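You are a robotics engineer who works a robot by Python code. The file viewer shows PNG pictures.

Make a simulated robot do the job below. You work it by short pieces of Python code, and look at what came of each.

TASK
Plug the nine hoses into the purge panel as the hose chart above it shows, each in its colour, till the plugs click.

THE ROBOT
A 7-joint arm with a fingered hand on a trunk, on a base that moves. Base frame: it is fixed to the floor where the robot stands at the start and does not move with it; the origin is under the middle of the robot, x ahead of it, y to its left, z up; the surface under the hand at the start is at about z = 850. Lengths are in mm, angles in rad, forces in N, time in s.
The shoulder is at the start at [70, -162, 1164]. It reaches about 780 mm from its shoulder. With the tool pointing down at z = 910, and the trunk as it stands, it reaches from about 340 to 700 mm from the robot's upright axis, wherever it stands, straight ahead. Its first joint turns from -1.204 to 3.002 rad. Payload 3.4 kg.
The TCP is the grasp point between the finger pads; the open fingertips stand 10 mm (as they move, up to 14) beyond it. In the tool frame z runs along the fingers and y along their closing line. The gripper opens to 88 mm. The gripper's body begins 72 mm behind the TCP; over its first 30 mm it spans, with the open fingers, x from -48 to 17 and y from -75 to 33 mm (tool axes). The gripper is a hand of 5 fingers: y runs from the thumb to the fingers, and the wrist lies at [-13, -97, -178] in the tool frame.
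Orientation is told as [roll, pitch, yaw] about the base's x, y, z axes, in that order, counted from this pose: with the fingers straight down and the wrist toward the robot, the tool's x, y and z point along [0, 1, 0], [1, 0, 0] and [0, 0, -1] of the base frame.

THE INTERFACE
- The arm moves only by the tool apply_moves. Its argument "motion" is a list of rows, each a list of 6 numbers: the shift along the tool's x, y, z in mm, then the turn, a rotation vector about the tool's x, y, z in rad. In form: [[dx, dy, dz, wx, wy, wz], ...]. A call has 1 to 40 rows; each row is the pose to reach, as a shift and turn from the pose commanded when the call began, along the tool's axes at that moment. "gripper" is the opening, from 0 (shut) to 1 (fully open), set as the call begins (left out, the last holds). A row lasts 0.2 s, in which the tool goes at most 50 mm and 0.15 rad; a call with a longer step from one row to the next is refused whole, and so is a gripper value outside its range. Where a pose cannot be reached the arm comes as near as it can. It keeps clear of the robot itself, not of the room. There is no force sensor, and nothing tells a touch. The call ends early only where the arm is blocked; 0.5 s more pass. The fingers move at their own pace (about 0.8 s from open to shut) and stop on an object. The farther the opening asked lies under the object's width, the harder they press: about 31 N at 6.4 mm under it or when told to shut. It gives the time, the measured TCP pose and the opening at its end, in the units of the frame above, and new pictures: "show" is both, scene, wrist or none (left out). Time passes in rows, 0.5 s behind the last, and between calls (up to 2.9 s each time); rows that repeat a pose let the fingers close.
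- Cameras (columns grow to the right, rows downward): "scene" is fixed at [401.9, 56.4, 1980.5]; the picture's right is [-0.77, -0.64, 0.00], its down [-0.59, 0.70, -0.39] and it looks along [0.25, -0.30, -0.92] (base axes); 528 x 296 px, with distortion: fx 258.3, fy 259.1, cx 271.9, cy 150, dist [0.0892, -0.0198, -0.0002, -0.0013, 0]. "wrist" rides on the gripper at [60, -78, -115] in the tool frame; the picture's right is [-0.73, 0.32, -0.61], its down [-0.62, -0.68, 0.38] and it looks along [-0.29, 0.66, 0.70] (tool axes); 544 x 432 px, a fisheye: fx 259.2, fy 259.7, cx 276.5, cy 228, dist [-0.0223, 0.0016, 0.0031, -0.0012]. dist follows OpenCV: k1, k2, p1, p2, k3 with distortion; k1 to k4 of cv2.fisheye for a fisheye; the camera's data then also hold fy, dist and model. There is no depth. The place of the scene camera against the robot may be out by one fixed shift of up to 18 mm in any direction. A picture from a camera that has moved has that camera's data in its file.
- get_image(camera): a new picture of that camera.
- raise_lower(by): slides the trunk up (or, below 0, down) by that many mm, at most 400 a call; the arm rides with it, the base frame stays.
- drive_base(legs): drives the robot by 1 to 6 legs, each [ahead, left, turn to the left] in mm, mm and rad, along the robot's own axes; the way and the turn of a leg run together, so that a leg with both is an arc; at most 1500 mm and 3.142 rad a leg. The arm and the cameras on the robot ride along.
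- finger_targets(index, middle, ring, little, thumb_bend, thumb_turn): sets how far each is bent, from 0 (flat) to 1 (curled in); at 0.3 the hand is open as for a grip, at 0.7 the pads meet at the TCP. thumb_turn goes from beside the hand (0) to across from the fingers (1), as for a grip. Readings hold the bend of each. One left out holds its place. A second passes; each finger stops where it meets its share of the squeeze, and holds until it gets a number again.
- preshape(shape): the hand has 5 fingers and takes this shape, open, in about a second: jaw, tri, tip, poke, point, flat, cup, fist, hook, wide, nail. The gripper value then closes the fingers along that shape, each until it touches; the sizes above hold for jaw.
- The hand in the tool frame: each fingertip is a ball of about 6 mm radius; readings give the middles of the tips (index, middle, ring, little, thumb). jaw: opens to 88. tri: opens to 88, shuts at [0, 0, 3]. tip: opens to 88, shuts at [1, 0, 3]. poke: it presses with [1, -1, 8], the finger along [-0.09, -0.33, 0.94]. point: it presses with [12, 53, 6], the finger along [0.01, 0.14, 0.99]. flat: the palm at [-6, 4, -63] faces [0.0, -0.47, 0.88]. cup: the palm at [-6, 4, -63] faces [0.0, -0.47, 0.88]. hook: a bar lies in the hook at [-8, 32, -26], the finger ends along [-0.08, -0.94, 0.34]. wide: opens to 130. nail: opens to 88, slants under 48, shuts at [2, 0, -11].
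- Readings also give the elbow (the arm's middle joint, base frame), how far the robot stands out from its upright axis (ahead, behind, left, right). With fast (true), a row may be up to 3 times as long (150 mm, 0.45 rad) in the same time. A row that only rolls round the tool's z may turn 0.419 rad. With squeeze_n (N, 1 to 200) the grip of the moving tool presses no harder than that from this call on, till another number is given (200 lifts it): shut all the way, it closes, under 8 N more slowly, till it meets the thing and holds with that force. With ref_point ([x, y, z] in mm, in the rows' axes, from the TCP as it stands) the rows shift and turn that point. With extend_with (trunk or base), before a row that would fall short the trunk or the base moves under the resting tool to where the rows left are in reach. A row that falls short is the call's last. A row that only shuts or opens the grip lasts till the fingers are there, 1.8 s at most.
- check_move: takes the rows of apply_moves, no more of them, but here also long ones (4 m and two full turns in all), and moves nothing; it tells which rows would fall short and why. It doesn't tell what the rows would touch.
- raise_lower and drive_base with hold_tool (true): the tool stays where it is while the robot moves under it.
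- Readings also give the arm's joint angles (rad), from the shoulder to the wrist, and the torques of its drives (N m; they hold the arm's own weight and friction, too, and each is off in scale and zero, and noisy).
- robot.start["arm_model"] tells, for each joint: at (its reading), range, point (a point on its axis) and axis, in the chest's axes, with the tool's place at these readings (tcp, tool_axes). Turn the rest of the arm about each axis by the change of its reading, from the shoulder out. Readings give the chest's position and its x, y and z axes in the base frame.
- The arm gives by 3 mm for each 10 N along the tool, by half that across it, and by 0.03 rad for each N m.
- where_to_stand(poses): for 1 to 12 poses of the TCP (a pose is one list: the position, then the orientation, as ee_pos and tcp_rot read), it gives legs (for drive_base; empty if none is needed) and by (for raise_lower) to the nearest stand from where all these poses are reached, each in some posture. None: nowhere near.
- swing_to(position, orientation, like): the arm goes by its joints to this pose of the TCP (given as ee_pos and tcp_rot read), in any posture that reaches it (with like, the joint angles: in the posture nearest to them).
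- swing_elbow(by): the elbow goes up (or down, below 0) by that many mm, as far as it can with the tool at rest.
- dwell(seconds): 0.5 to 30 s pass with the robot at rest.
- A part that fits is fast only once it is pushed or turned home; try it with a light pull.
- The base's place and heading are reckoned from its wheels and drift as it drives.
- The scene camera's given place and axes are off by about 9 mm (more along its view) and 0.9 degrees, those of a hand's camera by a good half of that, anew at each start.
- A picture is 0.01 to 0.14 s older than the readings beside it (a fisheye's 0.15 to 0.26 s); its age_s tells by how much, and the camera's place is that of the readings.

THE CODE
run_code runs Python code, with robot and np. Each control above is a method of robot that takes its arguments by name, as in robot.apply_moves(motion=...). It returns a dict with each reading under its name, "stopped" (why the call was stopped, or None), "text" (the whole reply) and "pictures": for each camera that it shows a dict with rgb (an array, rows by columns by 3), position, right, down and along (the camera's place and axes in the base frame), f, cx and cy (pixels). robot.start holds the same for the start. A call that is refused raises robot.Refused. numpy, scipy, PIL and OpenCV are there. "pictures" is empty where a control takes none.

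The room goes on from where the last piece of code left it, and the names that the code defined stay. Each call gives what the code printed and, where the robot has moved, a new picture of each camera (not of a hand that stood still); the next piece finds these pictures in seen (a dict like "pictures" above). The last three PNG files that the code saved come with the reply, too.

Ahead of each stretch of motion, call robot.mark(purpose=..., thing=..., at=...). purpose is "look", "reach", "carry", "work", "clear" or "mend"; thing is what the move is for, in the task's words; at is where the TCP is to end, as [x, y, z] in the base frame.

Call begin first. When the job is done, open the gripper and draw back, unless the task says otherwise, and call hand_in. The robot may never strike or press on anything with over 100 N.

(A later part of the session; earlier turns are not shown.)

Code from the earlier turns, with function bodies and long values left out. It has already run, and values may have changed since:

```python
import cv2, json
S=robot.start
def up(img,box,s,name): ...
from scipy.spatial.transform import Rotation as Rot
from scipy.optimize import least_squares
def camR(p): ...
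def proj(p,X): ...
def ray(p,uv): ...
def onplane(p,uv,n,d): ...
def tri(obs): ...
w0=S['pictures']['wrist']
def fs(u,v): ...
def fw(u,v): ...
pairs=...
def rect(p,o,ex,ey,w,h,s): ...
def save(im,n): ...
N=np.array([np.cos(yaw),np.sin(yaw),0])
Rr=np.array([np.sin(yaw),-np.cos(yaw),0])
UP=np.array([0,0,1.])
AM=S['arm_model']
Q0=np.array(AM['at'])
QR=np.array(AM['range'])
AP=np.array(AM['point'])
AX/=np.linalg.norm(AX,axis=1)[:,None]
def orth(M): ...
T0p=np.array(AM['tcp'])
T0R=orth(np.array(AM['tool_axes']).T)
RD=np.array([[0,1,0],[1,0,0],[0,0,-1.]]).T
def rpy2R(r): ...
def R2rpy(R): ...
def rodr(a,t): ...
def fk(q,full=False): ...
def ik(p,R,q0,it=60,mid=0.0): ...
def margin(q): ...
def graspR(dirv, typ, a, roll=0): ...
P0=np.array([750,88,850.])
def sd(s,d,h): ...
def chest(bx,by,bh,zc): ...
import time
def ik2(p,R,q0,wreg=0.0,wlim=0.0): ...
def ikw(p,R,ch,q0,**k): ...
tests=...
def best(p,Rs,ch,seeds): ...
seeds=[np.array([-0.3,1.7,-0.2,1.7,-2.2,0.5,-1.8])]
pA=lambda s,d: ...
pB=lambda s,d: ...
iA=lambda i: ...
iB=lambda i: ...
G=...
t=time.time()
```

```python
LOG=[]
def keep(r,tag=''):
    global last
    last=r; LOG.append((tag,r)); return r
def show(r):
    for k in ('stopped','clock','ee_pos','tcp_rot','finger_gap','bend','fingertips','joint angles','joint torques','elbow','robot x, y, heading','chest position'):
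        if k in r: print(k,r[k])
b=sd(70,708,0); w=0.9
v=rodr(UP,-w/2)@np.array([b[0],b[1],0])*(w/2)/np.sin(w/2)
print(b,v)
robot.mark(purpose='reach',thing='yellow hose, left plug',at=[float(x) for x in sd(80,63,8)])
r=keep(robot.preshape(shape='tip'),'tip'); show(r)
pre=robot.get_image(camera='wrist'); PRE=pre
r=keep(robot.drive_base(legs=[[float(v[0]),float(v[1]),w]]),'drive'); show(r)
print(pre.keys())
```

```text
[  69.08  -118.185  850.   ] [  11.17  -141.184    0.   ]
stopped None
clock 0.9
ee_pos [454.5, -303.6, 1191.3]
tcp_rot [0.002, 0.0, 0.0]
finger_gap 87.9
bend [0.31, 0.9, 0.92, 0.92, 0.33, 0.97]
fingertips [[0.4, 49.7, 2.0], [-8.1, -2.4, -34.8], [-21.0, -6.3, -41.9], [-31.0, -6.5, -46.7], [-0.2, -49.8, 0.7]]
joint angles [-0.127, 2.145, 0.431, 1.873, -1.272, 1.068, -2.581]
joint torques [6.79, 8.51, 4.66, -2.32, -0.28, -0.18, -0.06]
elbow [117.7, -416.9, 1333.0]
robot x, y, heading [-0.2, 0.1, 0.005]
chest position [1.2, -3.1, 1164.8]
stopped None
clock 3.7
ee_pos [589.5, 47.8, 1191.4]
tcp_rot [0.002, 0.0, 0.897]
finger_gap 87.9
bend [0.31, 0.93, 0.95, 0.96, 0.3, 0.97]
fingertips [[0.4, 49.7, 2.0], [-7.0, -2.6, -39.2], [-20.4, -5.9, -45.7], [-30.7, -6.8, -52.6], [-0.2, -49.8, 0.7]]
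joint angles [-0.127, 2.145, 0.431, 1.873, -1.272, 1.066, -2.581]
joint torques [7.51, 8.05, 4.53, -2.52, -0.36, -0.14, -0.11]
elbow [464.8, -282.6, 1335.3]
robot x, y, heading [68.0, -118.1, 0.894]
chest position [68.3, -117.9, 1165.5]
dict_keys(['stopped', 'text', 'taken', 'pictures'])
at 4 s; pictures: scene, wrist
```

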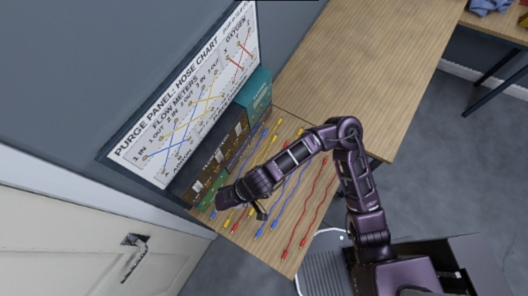

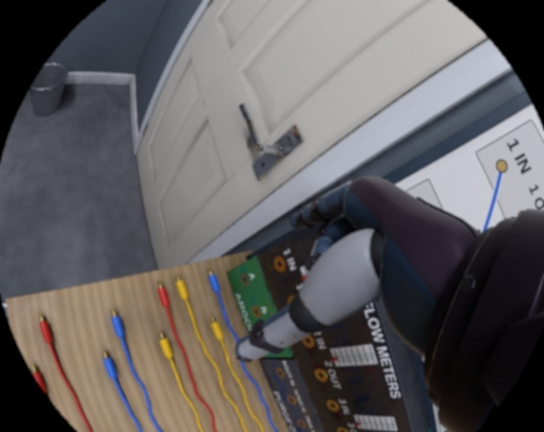

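```python
PICS=[]
def addpic(p,r,tag,stand=1):
    p=dict(p); p['tag']=tag; p['stand']=stand; p['tp']=np.array(r['ee_pos']); p['tR']=rpy2R(r['tcp_rot']); p['tips']=np.array(r['fingertips']); PICS.append(p); return p
addpic(w0,S,'start',0); addpic(PRE['pictures']['wrist'],LOG[0][1],'tip',0); w1=addpic(seen['wrist'],last,'drive',1)
for p in PICS:
    print(p['tR'].T@(p['position']-p['tp']),(camR(p)@p['tR']).round(4).tolist())
up(seen['scene']['rgb'],(190,100,410,296),5,'a.png')
up(w1['rgb'],(0,160,440,432),3.4,'b.png')
up(PICS[1]['rgb'],(200,150,460,400),4,'c.png')
print(proj(w1,w1['tp']+w1['tips']@w1['tR'].T))
```

```text
[  59.2  -76.8 -114.2] [[-0.7272, 0.323, -0.6057], [-0.6224, -0.6823, 0.3835], [-0.2893, 0.6559, 0.6972]]
[  59.428  -76.8   -114.081] [[-0.7266, 0.3229, -0.6064], [-0.6228, -0.6823, 0.3829], [-0.2901, 0.6559, 0.6969]]
[  61.085  -78.279 -113.978] [[-0.7264, 0.3225, -0.6068], [-0.6226, -0.6827, 0.3825], [-0.2909, 0.6557, 0.6968]]
[[297.739 220.574]
 [335.616 268.175]
 [361.242 284.668]
 [383.553 293.035]
 [244.385 354.755]]
at 4 s; pictures: a.png, b.png, c.png
```

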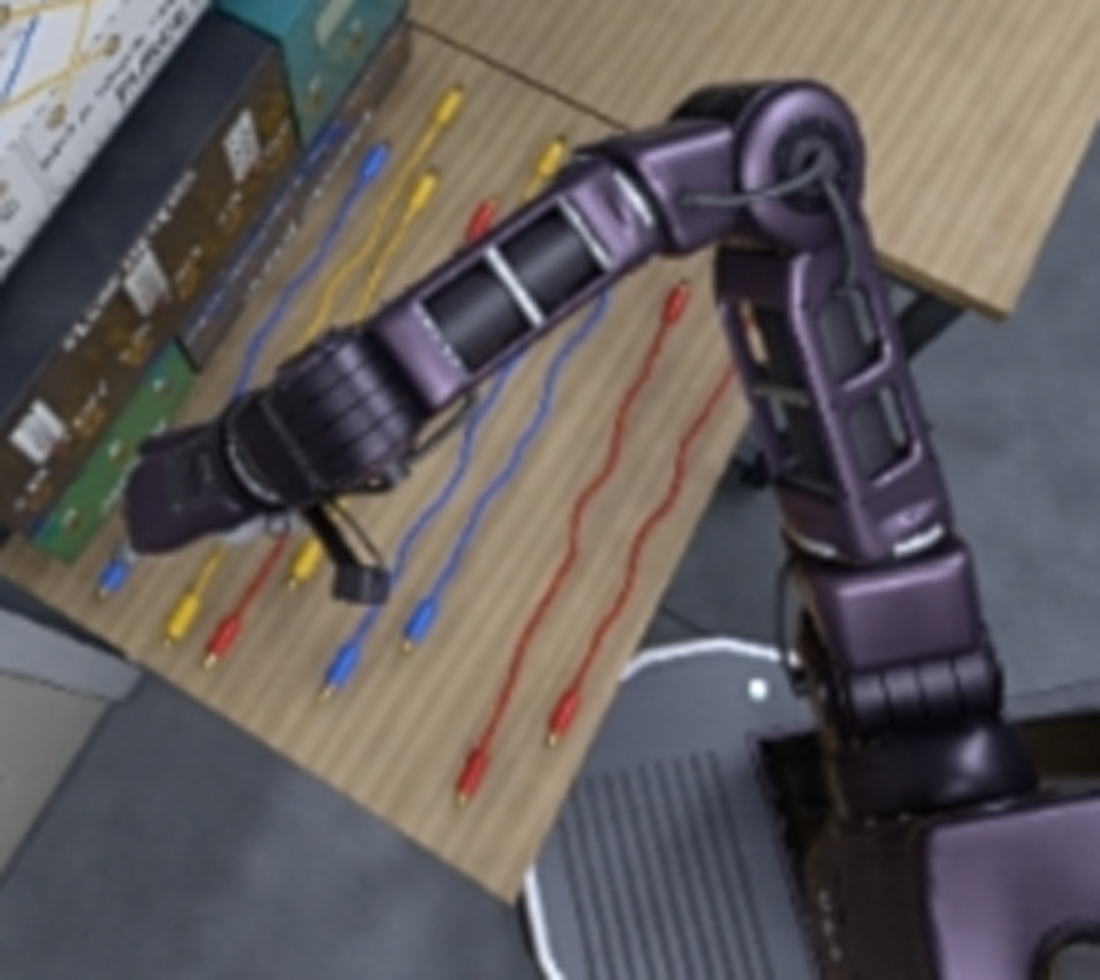

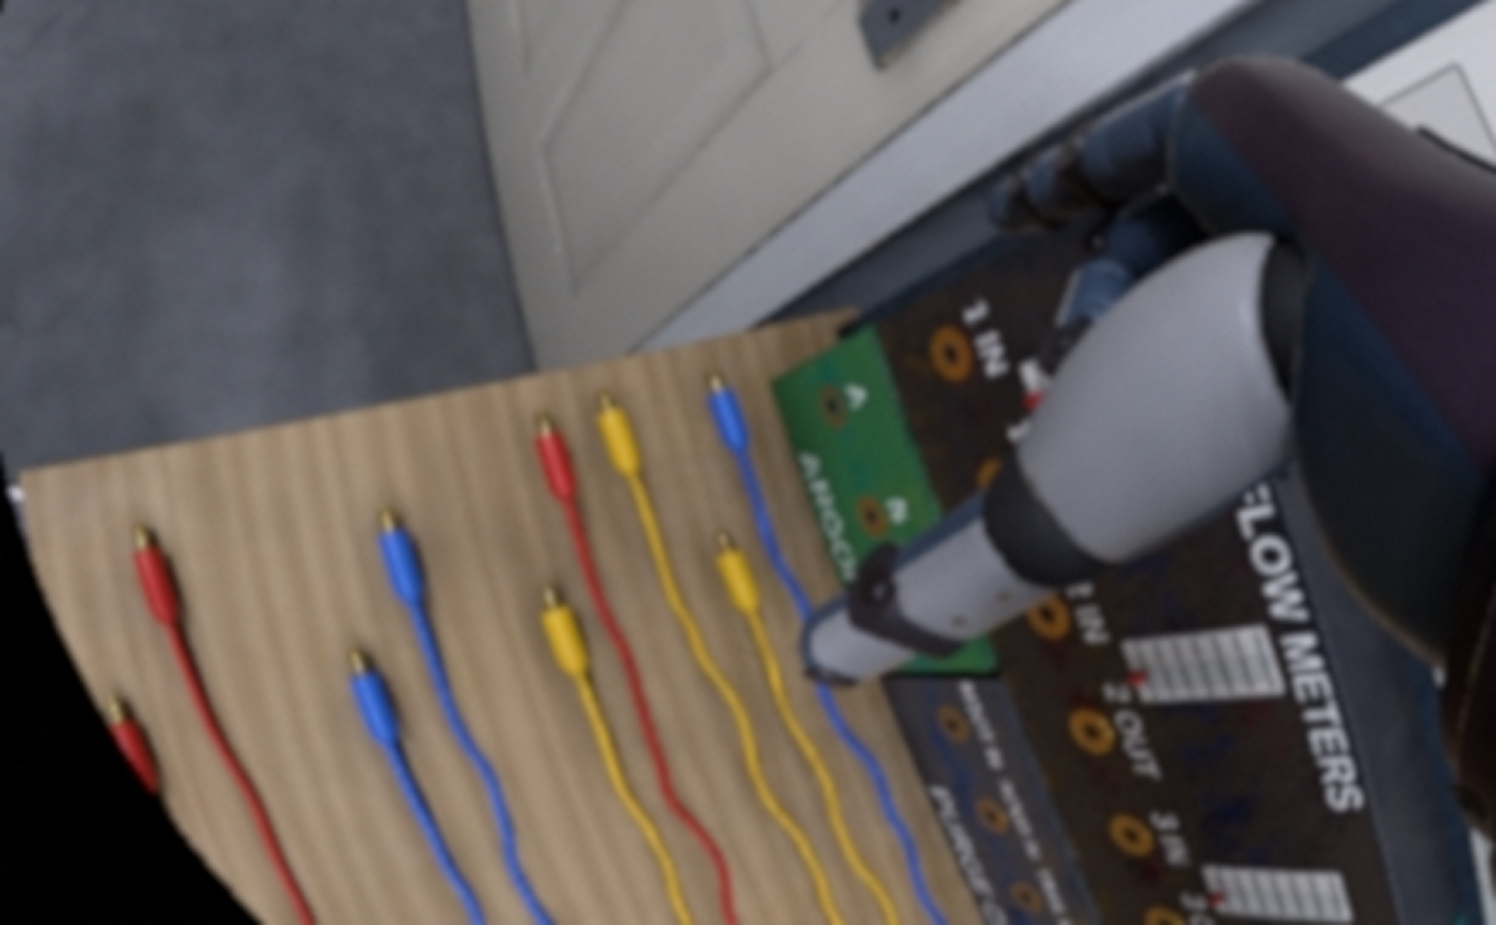

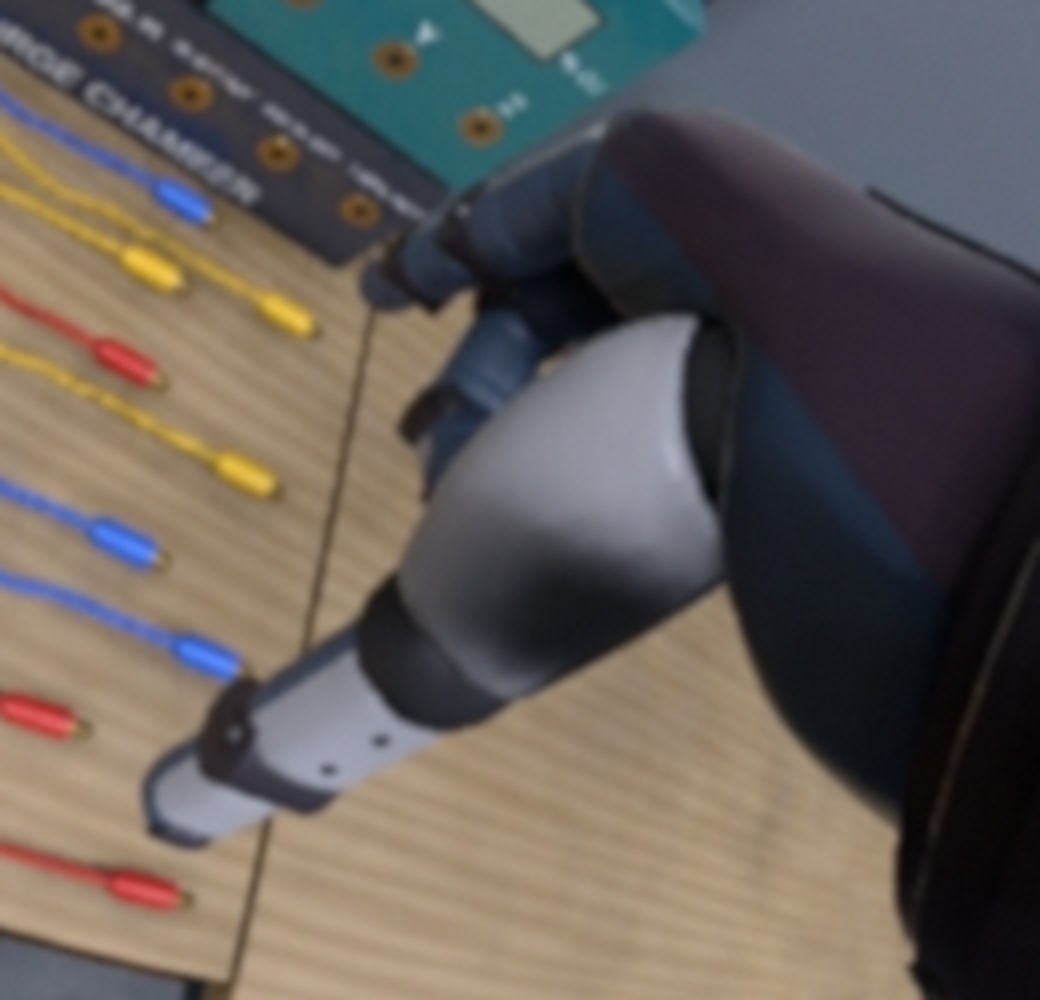

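```python
def f1(u,v): return ((u+.5)/3.4-.5,(v+.5)/3.4-.5+160)
o0={'U0':(313,124),'U1':(370,156),'U2':(430,192),'U3':(494,233),'U4':(560,276),'U5':(625,321),'U6':(688,367),'U7':(747,411),'U8':(800,454),
    'L0':(284,217),'L1':(335,249),'L2':(389,282),'L3':(446,318),'L4':(503,356),'L5':(562,395),'L6':(619,433),'L7':(673,470),'L8':(724,506)}
o1={'U0':(951,353),'U3':(1092,734),'U4':(1131,834),'L0':(832,405),'L1':(871,514),'L3':(952,724),'L4':(991,817),'L5':(1026,898)}
for k in o1:
    X,e=tri([(w0,fw(*o0[k])),(w1,f1(*o1[k]))]); print(k,X.round(1),np.round(e,1))
p1={'b1L':(728,420),'y1L':(738,580),'y2L':(619,440),'r1L':(555,465),'y3L':(565,640),'b2L':(401,563),'b3L':(374,706)}
for k in p1:
    X,e=tri([(w0,fw(*pairs[k][1])),(w1,f1(*p1[k]))]); print(k,X.round(1),np.round(e,1))
for nm,a,b in [('tip',(724,537),(727,548)),('body',(727,548),(749,611)),('w',(722,585),(754,574))]:
    A=onplane(w1,[f1(*a),f1(*b)],UP,858); print(nm,A.round(1),np.linalg.norm(A[0]-A[1]))
```

```text
U0 [768.9 108.2 996.3] [3.6 3.6]
U3 [801.9 -91.  999. ] [2.5 2.5]
U4 [ 816.7 -155.6  997.1] [2.9 2.9]
L0 [767.  108.2 889.7] [4.5 4.5]
L1 [781.9  43.6 885.7] [4.5 4.5]
L3 [804.4 -89.3 888.4] [4. 4.]
L4 [ 814.7 -154.9  889.9] [3. 3.]
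L5 [ 828.2 -220.9  888.3] [3.3 3.3]
b1L [724.7 112.8 838.5] [4.1 4.1]
y1L [714.5  18.5 835.7] [3.6 3.6]
y2L [653.9 104.  839.3] [3.5 3.5]
r1L [615.6  91.6 837.2] [3.8 3.8]
y3L [604.7  -1.6 840.9] [2.8 2.8]
b2L [524.1  43.5 838.4] [3.5 3.5]
b3L [497.4 -27.3 837.9] [2.9 2.9]
tip [[696.8  44.8 858. ]
 [697.4  38.5 858. ]] 6.288585235077349
body [[697.4  38.5 858. ]
 [703.5   2.  858. ]] 36.98083352041747
w [[690.4  18.6 858. ]
 [710.8  22.1 858. ]] 20.70043684621936
at 4 s; pictures: none, as the robot has not moved
```

```python
from scipy.spatial.transform import Slerp, RotationSpline
from scipy.interpolate import CubicSpline, PchipInterpolator
def cur(): return np.array(last['ee_pos'],float),rpy2R(last['tcp_rot'])
def ang(R1,R2): return np.linalg.norm(Rot.from_matrix(R1.T@R2).as_rotvec())
def path(wps,start=None,v=35,w=0.12,minrows=2,ease=True):
    # smooth path through waypoints [(p,R),...]; returns list of (p,R), one per row
    p0,R0=start if start is not None else cur()
    P=np.array([p0]+[a for a,b in wps],float); Rs=[R0]+[b for a,b in wps]
    seg=[max(np.linalg.norm(P[i+1]-P[i])/v,ang(Rs[i],Rs[i+1])/w,1e-3) for i in range(len(wps))]
    T=np.r_[0,np.cumsum(seg)]
    fp=PchipInterpolator(T,P); fr=Slerp(T,Rot.from_matrix(Rs))
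    n=max(minrows,int(np.ceil(T[-1]+(1.5 if ease else 0))))
    while True:
        if ease and n>=4:
            wt=np.minimum(1,np.minimum((np.arange(n)+0.8)/2.2,(n-np.arange(n)-0.3)/2.4)); u=np.cumsum(wt)/wt.sum()
        else: u=np.arange(1,n+1)/n
        ts=np.clip(u*T[-1],0,T[-1]); out=list(zip(fp(ts),fr(ts).as_matrix()))
        al=[(p0,R0)]+out
        if all(np.linalg.norm(al[i+1][0]-al[i][0])<min(48,v*1.35) and ang(al[i][1],al[i+1][1])<0.146 for i in range(n)): return out
        n+=1
def rows(poses,start=None):
    p0,R0=start if start is not None else cur()
    return [[float(x) for x in np.r_[R0.T@(p-p0),Rot.from_matrix(R0.T@R).as_rotvec()]] for p,R in poses]
STAND=1
def go(wps,tag='',grip=None,show_='wrist',start=None,sq=None,extra=None,**k):
    ps=path(wps,start=start,**k); kw=dict(motion=rows(ps,start),show=show_)
    if grip is not None: kw['gripper']=float(grip)
    if sq is not None: kw['squeeze_n']=sq
    if extra: kw.update(extra)
    r=keep(robot.apply_moves(**kw),tag)
    p,R=cur(); print(tag,'rows',len(ps),'stopped',r['stopped'],'err',(p-wps[-1][0]).round(1),round(ang(R,wps[-1][1]),3),'gap',r['finger_gap'],'q',r['joint angles'],'t',r['clock'])
    if 'wrist' in r['pictures']: addpic(r['pictures']['wrist'],r,tag,STAND)
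    return r
def chk(wps,start=None,**k):
    ps=path(wps,start=start,**k)
    while len(ps)>40: ps=ps[::-1][::2][::-1]
    r=robot.check_move(motion=rows(ps)); print(r['text']); return r
Rpick=graspR(-Rr,'A',33)
y1L=np.array([705,18,858.])
chk([(y1L+[-25,-10,190],Rpick),(y1L+[0,0,60],Rpick),(y1L,Rpick),(y1L+[-30,-60,70],Rpick),(sd(312,80,55),graspR(N,'A',33,25)),(sd(312,10,55),graspR(N,'A',33,25))])
r=go([(y1L+[-45,-25,190],Rpick)],'ap1',grip=0.4)
```

```text
every row is in reach
fingertips at the last pose, as now bent (base frame): [[809.0, -263.0, 883.0], [774.0, -234.0, 932.0], [759.0, -234.0, 932.0], [747.0, -235.0, 932.0], [791.0, -175.0, 925.0]]
ap1 rows 9 stopped None err [ 0.1  1.  -1. ] 0.003 gap 34.6 q [0.52, 1.819, -0.6, 2.04, -1.881, 0.679, -1.667] t 6.6
at 7 s; pictures: scene, wrist
```

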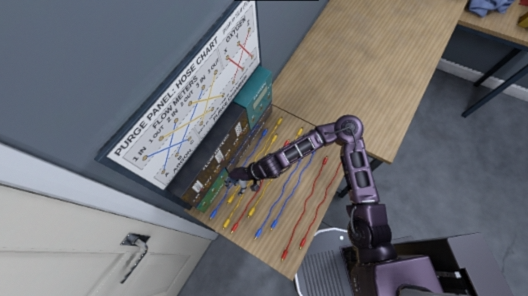

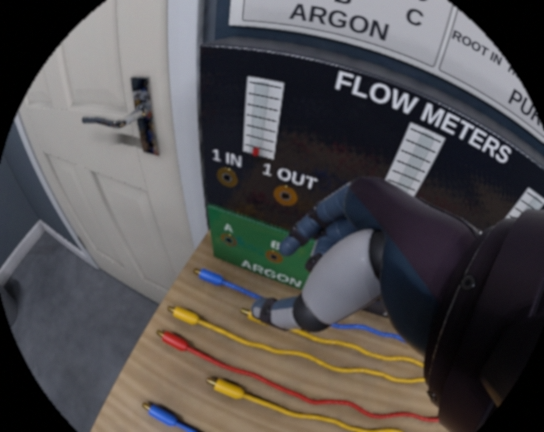

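```python
show(last)
w2=PICS[-1]
for p in PICS: print(p['tag'],p['tR'].T@(p['position']-p['tp']),p['age_s'])
print(seen['wrist']['position'],w2['position'],seen['wrist']['along'],w2['along'])
ims=[robot.get_image(camera='wrist')['pictures']['wrist'] for _ in range(3)]
print([np.abs(i['rgb'].astype(int)-seen['wrist']['rgb']).mean() for i in ims],[i['position'] for i in ims], np.abs(w2['rgb'].astype(int)-seen['wrist']['rgb']).mean())
up(seen['wrist']['rgb'],(120,130,400,432),4.5,'a.png')
print(last['text'])
```

```text
stopped None
clock 6.6
ee_pos [660.1, -6.0, 1047.0]
tcp_rot [0.574, 0.001, 0.197]
finger_gap 34.6
bend [0.54, 0.93, 0.95, 0.96, 0.55, 1.0]
fingertips [[0.4, 22.8, 2.9], [-7.3, -2.8, -40.6], [-20.4, -5.9, -45.7], [-30.7, -6.8, -52.6], [-0.2, -24.1, 2.7]]
joint angles [0.52, 1.819, -0.6, 2.04, -1.881, 0.679, -1.667]
joint torques [4.63, 9.62, 5.6, -0.99, -0.3, -0.15, -0.09]
elbow [467.1, -361.4, 1223.6]
robot x, y, heading [68.0, -118.1, 0.894]
chest position [69.8, -119.2, 1162.2]
start [  59.2  -76.8 -114.2] 0.202
tip [  59.428  -76.8   -114.081] 0.206
drive [  61.085  -78.279 -113.978] 0.208
ap1 [  58.575  -78.433 -115.889] 0.224
[ 586.   -34.8 1176.2] [ 586.   -34.8 1176.2] [ 0.617  0.259 -0.743] [ 0.617  0.259 -0.743]
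[np.float64(4.815865842864924), np.float64(3.746669616920842), np.float64(5.019073109567901)] [array([ 586. ,  -34.8, 1176.2]), array([ 586. ,  -34.8, 1176.2]), array([ 586. ,  -34.8, 1176.2])] 9.493733546659405
clock: 6.6
ee_pos: [660.1, -6.0, 1047.0]
tcp_rot: [0.574, 0.001, 0.197]
finger_gap: 34.6
shape: tip
bend: [0.54, 0.93, 0.95, 0.96, 0.55, 1.0]
fingertips: [[0.4, 22.8, 2.9], [-7.3, -2.8, -40.6], [-20.4, -5.9, -45.7], [-30.7, -6.8, -52.6], [-0.2, -24.1, 2.7]]
joint angles: [0.52, 1.819, -0.6, 2.04, -1.881, 0.679, -1.667]
joint torques: [4.63, 9.62, 5.6, -0.99, -0.3, -0.15, -0.09]
elbow: [467.1, -361.4, 1223.6]
joints allow a turn about the tool's z of: [0.524, -0.349]
trunk travel left (down, up): [-650.0, 290.0]
robot x, y, heading: [68.0, -118.1, 0.894]
stands out: [488.0, 261.0, 261.0, 533.0]
chest position: [69.8, -119.2, 1162.2]
chest axes: [[0.6266, 0.7793, 0.0], [-0.7793, 0.6266, 0.0025], [0.0019, -0.0015, 1.0]]
at 7 s; pictures: a.png
```

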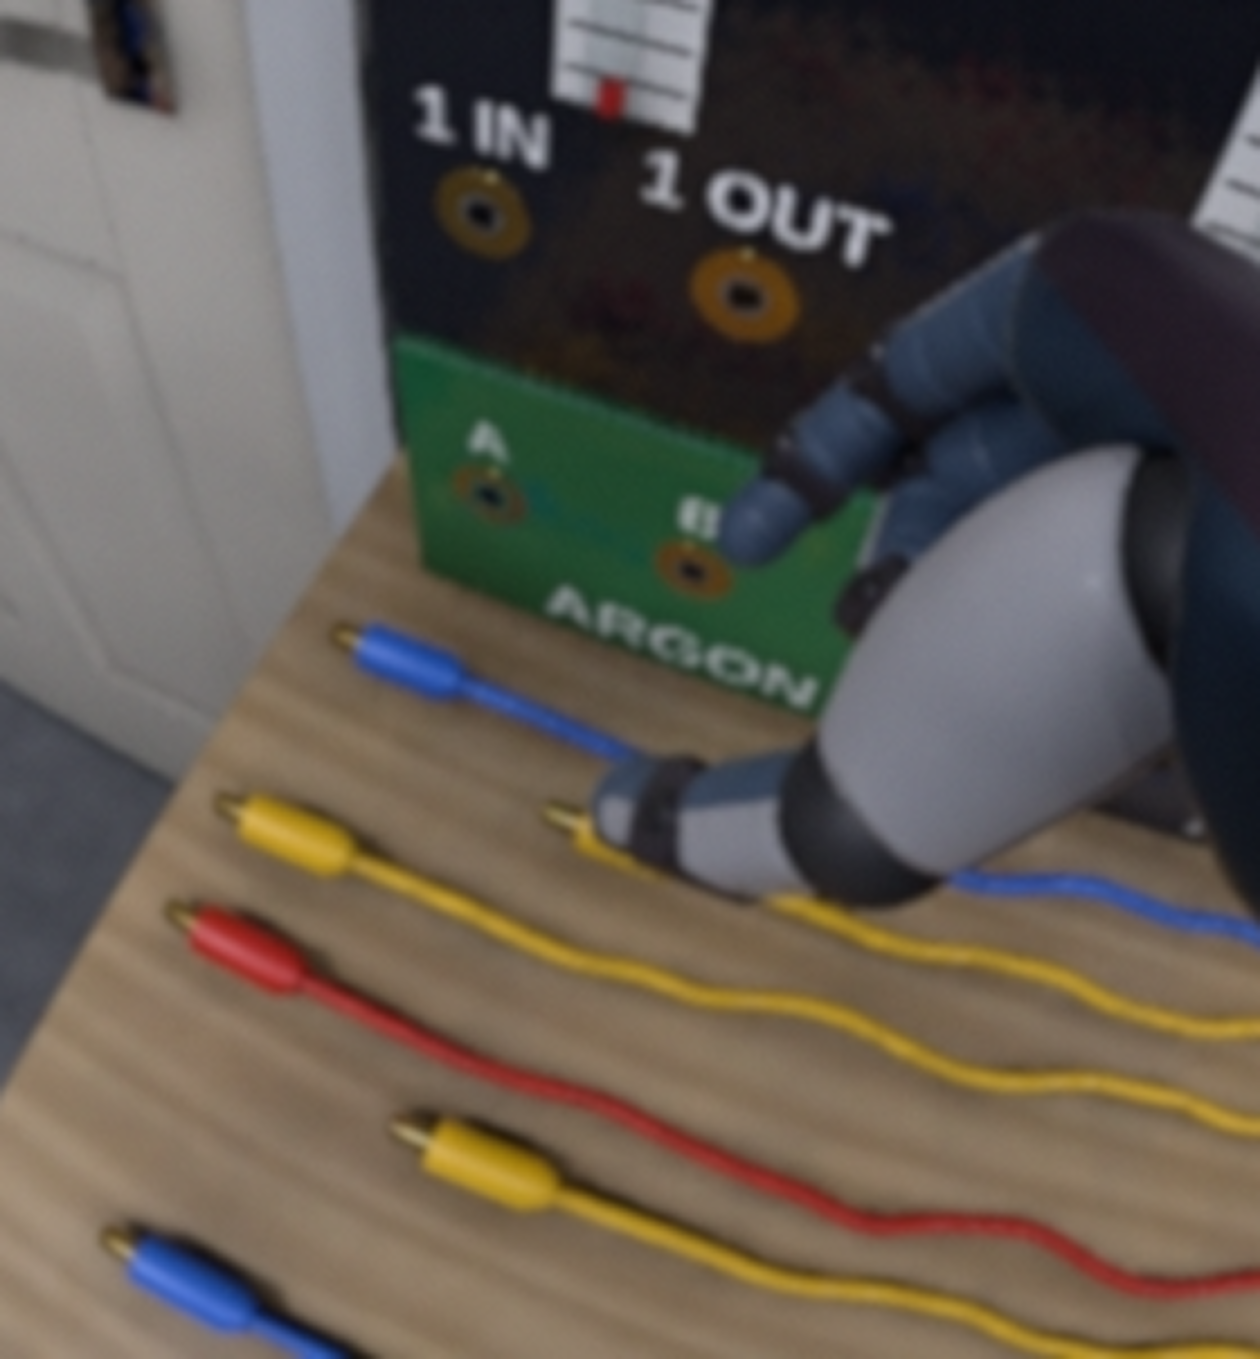

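```python
MOUNT_R=orth(np.mean([camR(p)@p['tR'] for p in PICS],0))   # cam<-tool
MOUNT_P=np.array([59.8,-77.8,-114.8])
def snap(n=3,tag=None,store=True):
    robot.get_image(camera='wrist')
    ims=[robot.get_image(camera='wrist')['pictures']['wrist'] for _ in range(n)]
    p=dict(ims[-1]); p['rgb']=np.mean([i['rgb'].astype(float) for i in ims],0).round().astype(np.uint8)
    return addpic(p,last,tag or LOG[-1][0],STAND)
PICS.pop(); w2=snap()
for p in PICS: p['obs']={}
def findsock(p,X,n=None,rad=9,dbg=None):
    s=4.0; H=14+rad
    im=rect(p,X-Rr*H+UP*H,Rr,-UP,2*H,2*H,s).astype(np.float32)
    f=cv2.GaussianBlur(im[...,0]-0.7*im[...,2],(0,0),1.0)
    k=int(13.5*s); yy,xx=np.mgrid[-k:k+1,-k:k+1]; rr=np.hypot(xx,yy)/s
    T=cv2.GaussianBlur(((rr>4.8)&(rr<11.5)).astype(np.float32),(0,0),1.0*s)
    m=cv2.matchTemplate(f,T,cv2.TM_CCOEFF_NORMED)
    j,i=np.unravel_index(m.argmax(),m.shape)
    if min(i,j)==0 or i==m.shape[1]-1 or j==m.shape[0]-1: return None,0
    di=0.5*(m[j,i-1]-m[j,i+1])/(m[j,i-1]-2*m[j,i]+m[j,i+1]); dj=0.5*(m[j-1,i]-m[j+1,i])/(m[j-1,i]-2*m[j,i]+m[j+1,i])
    u=(i+di+k)/s-H; v=(j+dj+k)/s-H
    if dbg is not None:
        d=np.clip(im*1.5,0,255).astype(np.uint8).copy(); cv2.circle(d,(int(round(i+di+k)),int(round(j+dj+k))),int(12*s),(255,255,255),1); cv2.circle(d,(int(round(i+di+k)),int(round(j+dj+k))),1,(255,255,255),1); dbg.append(d)
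    return proj(p,X+Rr*u-UP*v)[0],float(m[j,i])
def f2(u,v): return ((u+.5)/4.5-.5+120,(v+.5)/4.5-.5+130)
o2={'U0':(481,213),'U1':(744,295),'L0':(489,495),'L1':(693,569)}
dbg=[]
for p,o,f in ((w0,o0,fw),(w1,o1,f1),(w2,o2,f2)):
    P=PICS[0] if p is w0 else p
    for k,uv in o.items():
        X=onplane(P,f(*uv),N,N@np.array([768,108,0]))[0]
        q,sc=findsock(P,X,rad=5,dbg=dbg); P['obs'][k]=q; print(P['tag'],k,np.round(f(*uv),1),q.round(1),round(sc,2))
def tile(L,n):
    L=list(L)+[np.zeros_like(L[0])]*((-len(L))%n); return np.vstack([np.hstack(L[i:i+n]) for i in range(0,len(L),n)])
save(tile(dbg,9),'a.png')
```

```text
start U0 [124.9  49.3] [124.9  49.1] 0.85
start U1 [147.7  62.1] [147.5  62.3] 0.87
start U2 [171.7  76.5] [171.6  76.6] 0.88
start U3 [197.3  92.9] [197.3  92.9] 0.88
start U4 [223.7 110.1] [223.5 110.2] 0.89
start U5 [249.7 128.1] [249.6 128.3] 0.86
start U6 [274.9 146.5] [274.7 146.7] 0.84
start U7 [298.5 164.1] [298.3 164.5] 0.83
start U8 [319.7 181.3] [319.7 181.4] 0.8
start L0 [113.3  86.5] [113.1  86.8] 0.79
start L1 [133.7  99.3] [133.6  99.3] 0.8
start L2 [155.3 112.5] [155.  112.7] 0.82
start L3 [178.1 126.9] [177.6 127. ] 0.81
start L4 [200.9 142.1] [201.  142.1] 0.84
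start L5 [224.5 157.7] [224.4 157.7] 0.82
start L6 [247.3 172.9] [247.3 172.9] 0.81
start L7 [268.9 187.7] [269.  187.8] 0.79
start L8 [289.3 202.1] [289.2 202.2] 0.78
drive U0 [279.4 263.5] [279.3 263.7] 0.86
drive U3 [320.8 375.5] [320.6 374.6] 0.83
drive U4 [332.3 404.9] [332.2 405.2] 0.84
drive L0 [244.4 278.8] [244.2 279.4] 0.79
drive L1 [255.8 310.8] [256.1 311.6] 0.83
drive L3 [279.6 372.6] [280.1 372.4] 0.77
drive L4 [291.1 399.9] [291.6 399.4] 0.75
drive L5 [301.4 423.8] [301.9 423.4] 0.73
ap1 U0 [226.5 176.9] [226.8 177. ] 0.79
ap1 U1 [284.9 195.2] [285.  195.4] 0.79
ap1 L0 [228.3 239.6] [227.9 239.2] 0.6
ap1 L1 [273.6 256.1] [273.6 256.4] 0.86
at 7 s; pictures: a.png
```

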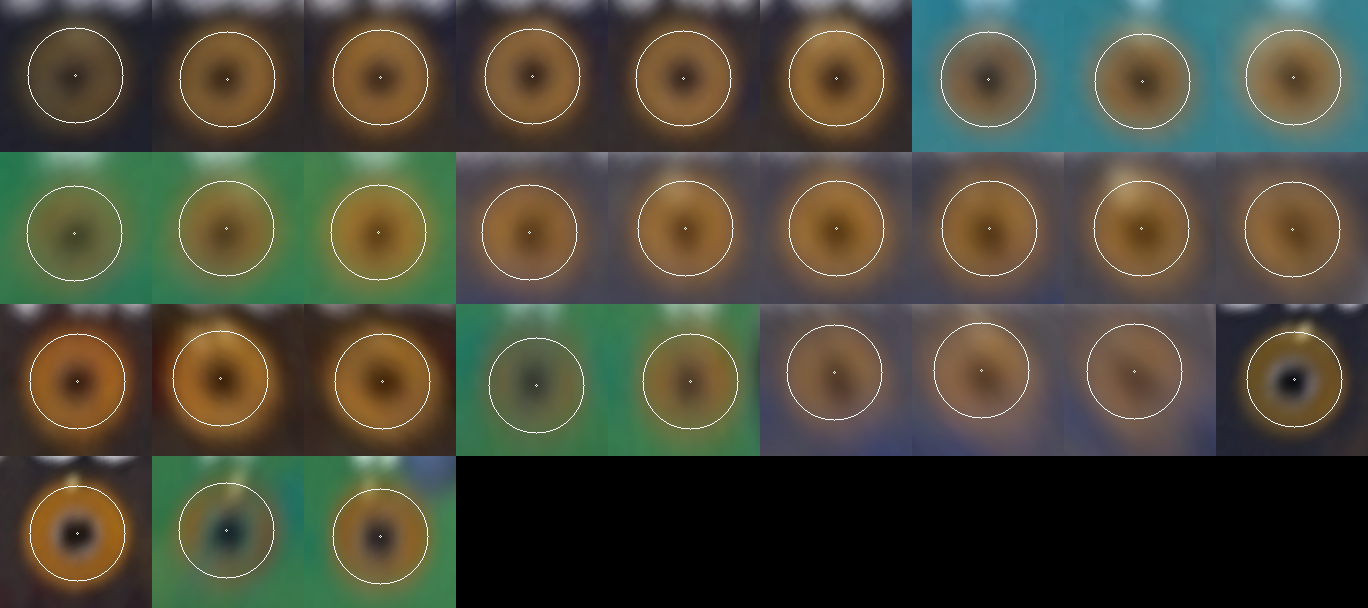

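```python
def colf(im,c):
    im=im.astype(np.float32); R_,G_,B_=im[...,0],im[...,1],im[...,2]; s=R_+G_+B_+30
    if c=='b': return (B_-R_)/s*3+0.35
    if c=='r': return (R_-G_)/s*3-0.3
    if c=='y': return ((R_+G_)/2-B_)/s*3-0.35
def blob(p,uv,c,dist,dbg=None):
    k=6; h=int(34*259/dist)+3
    M=np.array([[k,0,-k*(uv[0]-h)],[0,k,-k*(uv[1]-h)]],np.float32)
    im=cv2.warpAffine(p['rgb'],M,(2*h*k,2*h*k),flags=cv2.INTER_CUBIC)
    f=colf(im,c); c0=h*k; pk=np.median(f[c0-6:c0+6,c0-6:c0+6]); bg=np.median(f)
    m=(f>(pk+bg)/2).astype(np.uint8); d=int(11*259/dist*k)|1
    m=cv2.morphologyEx(m,cv2.MORPH_OPEN,cv2.getStructuringElement(cv2.MORPH_ELLIPSE,(d,d)))
    n,lab=cv2.connectedComponents(m); m=lab==lab[c0,c0]
    yy,xx=np.nonzero(m)
    if dbg is not None:
        cs,_=cv2.findContours(m.astype(np.uint8),cv2.RETR_EXTERNAL,cv2.CHAIN_APPROX_NONE); d_=im.copy(); cv2.drawContours(d_,cs,-1,(255,255,255),1); dbg.append(cv2.resize(d_,(200,200)))
    return np.array([xx.mean()/k+uv[0]-h,yy.mean()/k+uv[1]-h])
p2={'b1L':(408,662),'y2L':(295,835),'r1L':(247,949),'y3L':(490,1163),'b2L':(190,1285)}
dbg=[]
for P,o,f in ((PICS[0],{k:v[1] for k,v in pairs.items() if k[0] in 'byr' and k[1] in '123'},fw),(PICS[2],p1,f1),(w2,p2,f2)):
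    for k,uv in o.items():
        X=onplane(P,f(*uv),UP,850)[0]; P['obs'][k]=blob(P,f(*uv),k[0],np.linalg.norm(X-P['position']),dbg)
save(tile(dbg,7),'a.png')
CAL=dict(he=np.zeros(6))
def campose(p,he,dp=np.zeros(6),so=np.zeros(3)):
    # true camera of picture p, from its given data, mount error he (tool frame), pose noise dp, stand offset so
    Rc=camR(p); tR=Rc.T@MOUNT_R
    tp=0.5*(p['tp']+p['position']-tR@MOUNT_P)
    if 'use' in p: tp,tR=p['use']
    tp=tp+dp[:3]; tR=Rot.from_rotvec(dp[3:]).as_matrix()@tR
    Z=rodr(UP,so[2]); c=np.array([700,-100,0.]); tp=Z@(tp-c)+c+np.r_[so[:2],0]; tR=Z@tR
    Rc=MOUNT_R@Rot.from_rotvec(he[3:]).as_matrix().T@tR.T
    q=dict(p); q['position']=tp+tR@(MOUNT_P+he[:3]); q['right'],q['down'],q['along']=Rc; q['tp']=tp; q['tR']=tR
    return q
def sockpos(pan,k):
    x,y,z,yw,pitch,dh=pan[:6]; i=int(k[1]); n=np.array([np.cos(yw),np.sin(yw),0]); r=np.array([np.sin(yw),-np.cos(yw),0])
    return np.array([x,y,z])+r*pitch*i+UP*(dh if k[0]=='U' else 0)
def bundle(pics,ref=1,verbose=True,pan0=(768,108,895,0.19,64,105),extra=None):
    pics=[p for p in pics if p.get('obs')]
    names=sorted({k for p in pics for k in p['obs'] if k[0] in 'byr'}); stands=sorted({p['stand'] for p in pics}-{ref})
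    pts0=[]
    for k in names:
        p=[p for p in pics if k in p['obs']][-1]; pts0.append(onplane(p,p['obs'][k],UP,850)[0][:2])
    x0=np.r_[np.zeros(6),pan0,850,np.zeros(3*len(stands)),np.zeros(6*len(pics)),np.ravel(pts0)]
    a=13; b=a+3*len(stands); c=b+6*len(pics)
    def un(x): return x[:6],x[6:12],x[12],dict(zip(stands,x[a:b].reshape(-1,3))),x[b:c].reshape(-1,6),dict(zip(names,x[c:].reshape(-1,2)))
    def res(x,det=False):
        he,pan,zp,so,dp,pts=un(x); out=[he[:3]/3.0,he[3:]/0.005]; D=[]
        for s in so.values(): out.append(s/[10,10,0.015])
        for p,d in zip(pics,dp):
            out.append(d/[.8,.8,.8,.0015,.0015,.0015]); q=campose(p,he,d,so.get(p['stand'],np.zeros(3)))
            ks=list(p['obs']); X=np.array([sockpos(pan,k) if k[0] in 'UL' else np.r_[pts[k],zp] for k in ks])
            e=proj(q,X)-np.array([p['obs'][k] for k in ks]); sg=np.array([0.35 if k[0] in 'UL' else 0.7 for k in ks])
            out.append((e/sg[:,None]).ravel()); D.append((p['tag'],round(float(np.sqrt((e**2).mean())),2),d.round(4)))
        if extra: out.append(extra(he))
        return D if det else np.concatenate(out)
    r=least_squares(res,x0,loss='soft_l1',x_scale='jac'); cov=np.linalg.inv(r.jac.T@r.jac); sg=np.sqrt(np.diag(cov))
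    he,pan,zp,so,dp,pts=un(r.x)
    if verbose:
        print('he',he.round(4),'+-',sg[:6].round(4)); print('pan',pan.round(4),'+-',sg[6:12].round(3)); print('plug z',zp.round(1),sg[12].round(1),'stands',so)
        for d in res(r.x,True): print(d)
    return dict(he=he,pan=pan,zp=zp,so=so,pts=pts,dp=dp)
CAL=bundle(PICS); print({k:v.round(1) for k,v in CAL['pts'].items()})
```

```text
he [-0.056 -0.808  0.204  0.004 -0.003  0.001] +- [1.695 2.368 2.585 0.003 0.002 0.005]
pan [754.235 102.71  901.786   0.192  64.657 105.294] +- [3.959 2.189 4.278 0.006 0.693 1.232]
plug z 846.3 4.7 stands {0: array([0.499, 8.065, 0.01 ])}
('start', 0.11, array([ 0.004,  0.04 ,  0.159,  0.   , -0.   ,  0.   ]))
('drive', 0.13, array([-0.03 , -0.101, -0.064, -0.   ,  0.   , -0.   ]))
('ap1', 0.19, array([ 0.026,  0.06 , -0.093, -0.   ,  0.   ,  0.   ]))
{'b1L': array([717.8, 108.6]), 'b1R': array([ 811.7, -318.3]), 'b2L': array([521. ,  39.4]), 'b2R': array([ 604.3, -389.1]), 'b3L': array([495.5, -30. ]), 'r1L': array([611.1,  87.2]), 'r1R': array([ 692.6, -341.1]), 'r2R': array([ 501.7, -391.3]), 'r3L': array([361.1, -53.2]), 'y1L': array([706.7,  16.2]), 'y1R': array([ 796.4, -412.1]), 'y2L': array([648.8,  99.1]), 'y2R': array([ 759.5, -324.1]), 'y3L': array([601.8,  -4.3]), 'y3R': array([ 684. , -433.2])}
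at 7 s; pictures: a.png
```

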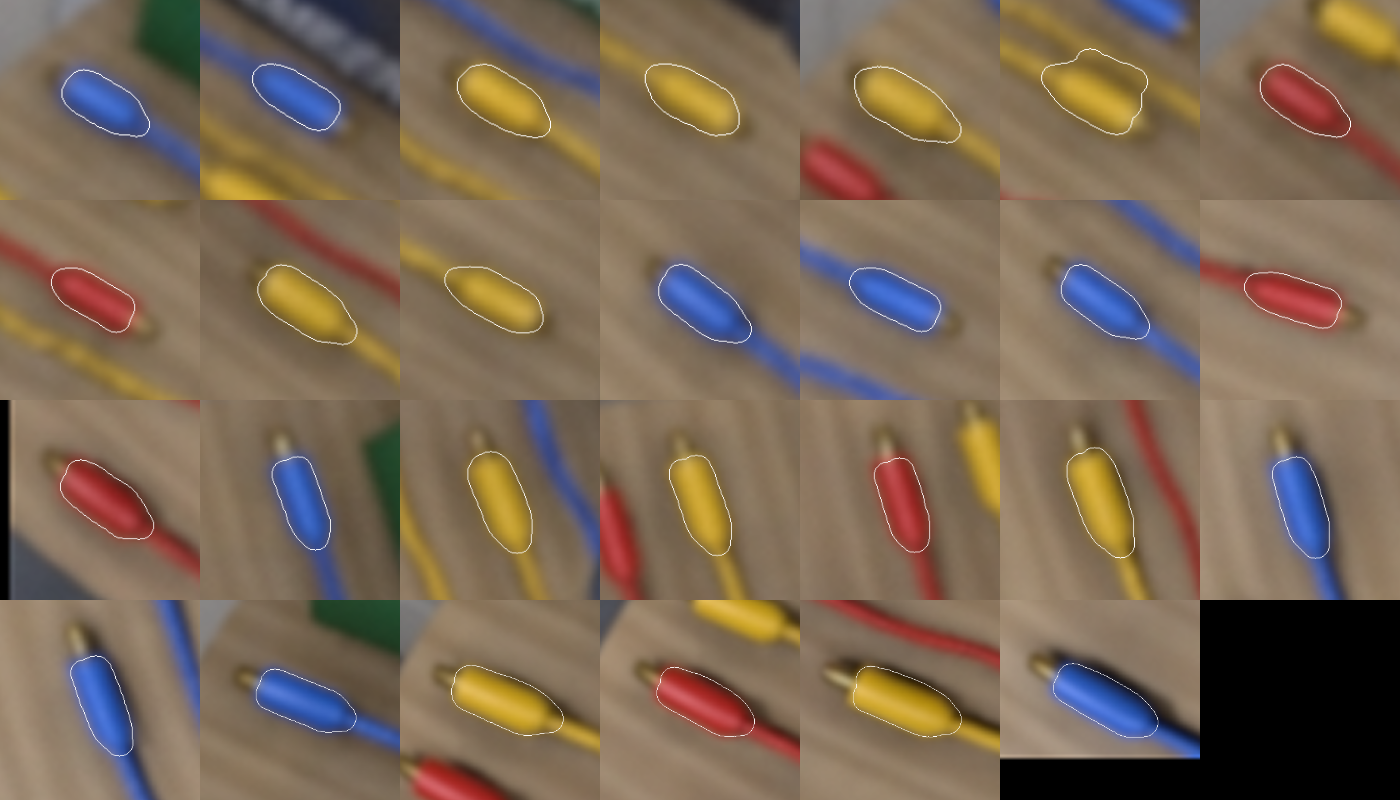

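```python
def setpanel(pan,zt):
    global N,Rr,P0,PITCH,HL,HU
    N=np.array([np.cos(pan[3]),np.sin(pan[3]),0]); Rr=np.array([np.sin(pan[3]),-np.cos(pan[3]),0]); P0=np.array([pan[0],pan[1],zt]); PITCH=pan[4]; HL=pan[2]-zt; HU=HL+pan[5]
def tosd(X):
    X=np.asarray(X,float)-P0; return np.stack([X@Rr,-X@N,X[...,2]],-1)
setpanel(CAL['pan'],CAL['zp']-8)
for k,v in CAL['pts'].items(): print(k,tosd(np.r_[v,CAL['zp']]).round(0))
def camtool(p):
    tR=camR(p).T@MOUNT_R; return p['position']-tR@MOUNT_P,tR
a,b=camtool(w2); CMD=((a+w2['tp'])/2,b)
RES=[]
def mv(wps,tag='',grip=None,sq=None,pic=True,extra=None,**k):
    global CMD
    ps=path(wps,start=CMD,**k); kw=dict(motion=rows(ps,CMD))
    if grip is not None: kw['gripper']=float(grip)
    if sq is not None: kw['squeeze_n']=sq
    if extra: kw.update(extra)
    r=keep(robot.apply_moves(**kw),tag); CMD=(np.array(wps[-1][0],float),wps[-1][1])
    p,R=cur(); e=p-CMD[0]; er=Rot.from_matrix(R@CMD[1].T).as_rotvec()
    out=None; ec=None
    if pic:
        out=snap(); out['cmd']=CMD; out['obs']={}; ec=(camtool(out)[0]-CMD[0]).round(1)
    RES.append((tag,e,ec,er))
    print(tag,'rows',len(ps),'stopped',r['stopped'],'err',e.round(1),ec,er.round(3),'gap',r['finger_gap'],'q',r['joint angles'],'t',r['clock'])
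    if r['stopped']: print(r['text'])
    return out
PIN=np.array([0.1,-0.5,2.9])
def tcpfor(pt,R): return np.asarray(pt,float)-R@PIN
Rpick=graspR(-Rr,'A',33)
g=np.r_[CAL['pts']['y1L'],CAL['zp']]+Rr*6
w3=mv([(tcpfor(g+UP*55,Rpick),Rpick)],'ap2')
up(w3['rgb'],(100,130,400,432),4.2,'a.png')
```

```text
b1L [-13.  35.   8.]
b1R [424.  24.   8.]
b2L [ 18. 241.   8.]
b2R [454. 241.   8.]
b3L [ 81. 279.   8.]
r1L [-12. 144.   8.]
r1R [424. 145.   8.]
r2R [437. 342.   8.]
r3L [ 78. 416.   8.]
y1L [76. 63.  8.]
y1R [513.  57.   8.]
y2L [-17. 104.   8.]
y2R [420.  76.   8.]
y3L [ 76. 170.   8.]
y3R [513. 171.   8.]
ap2 rows 6 stopped None err [-1.8  1.8  1. ] [-1.2  0.2 -0.3] [ 0.006 -0.001 -0.003] gap 34.6 q [0.408, 1.478, -0.73, 1.74, -2.21, 0.511, -1.66] t 8.3
at 8 s; pictures: scene, wrist, a.png
```

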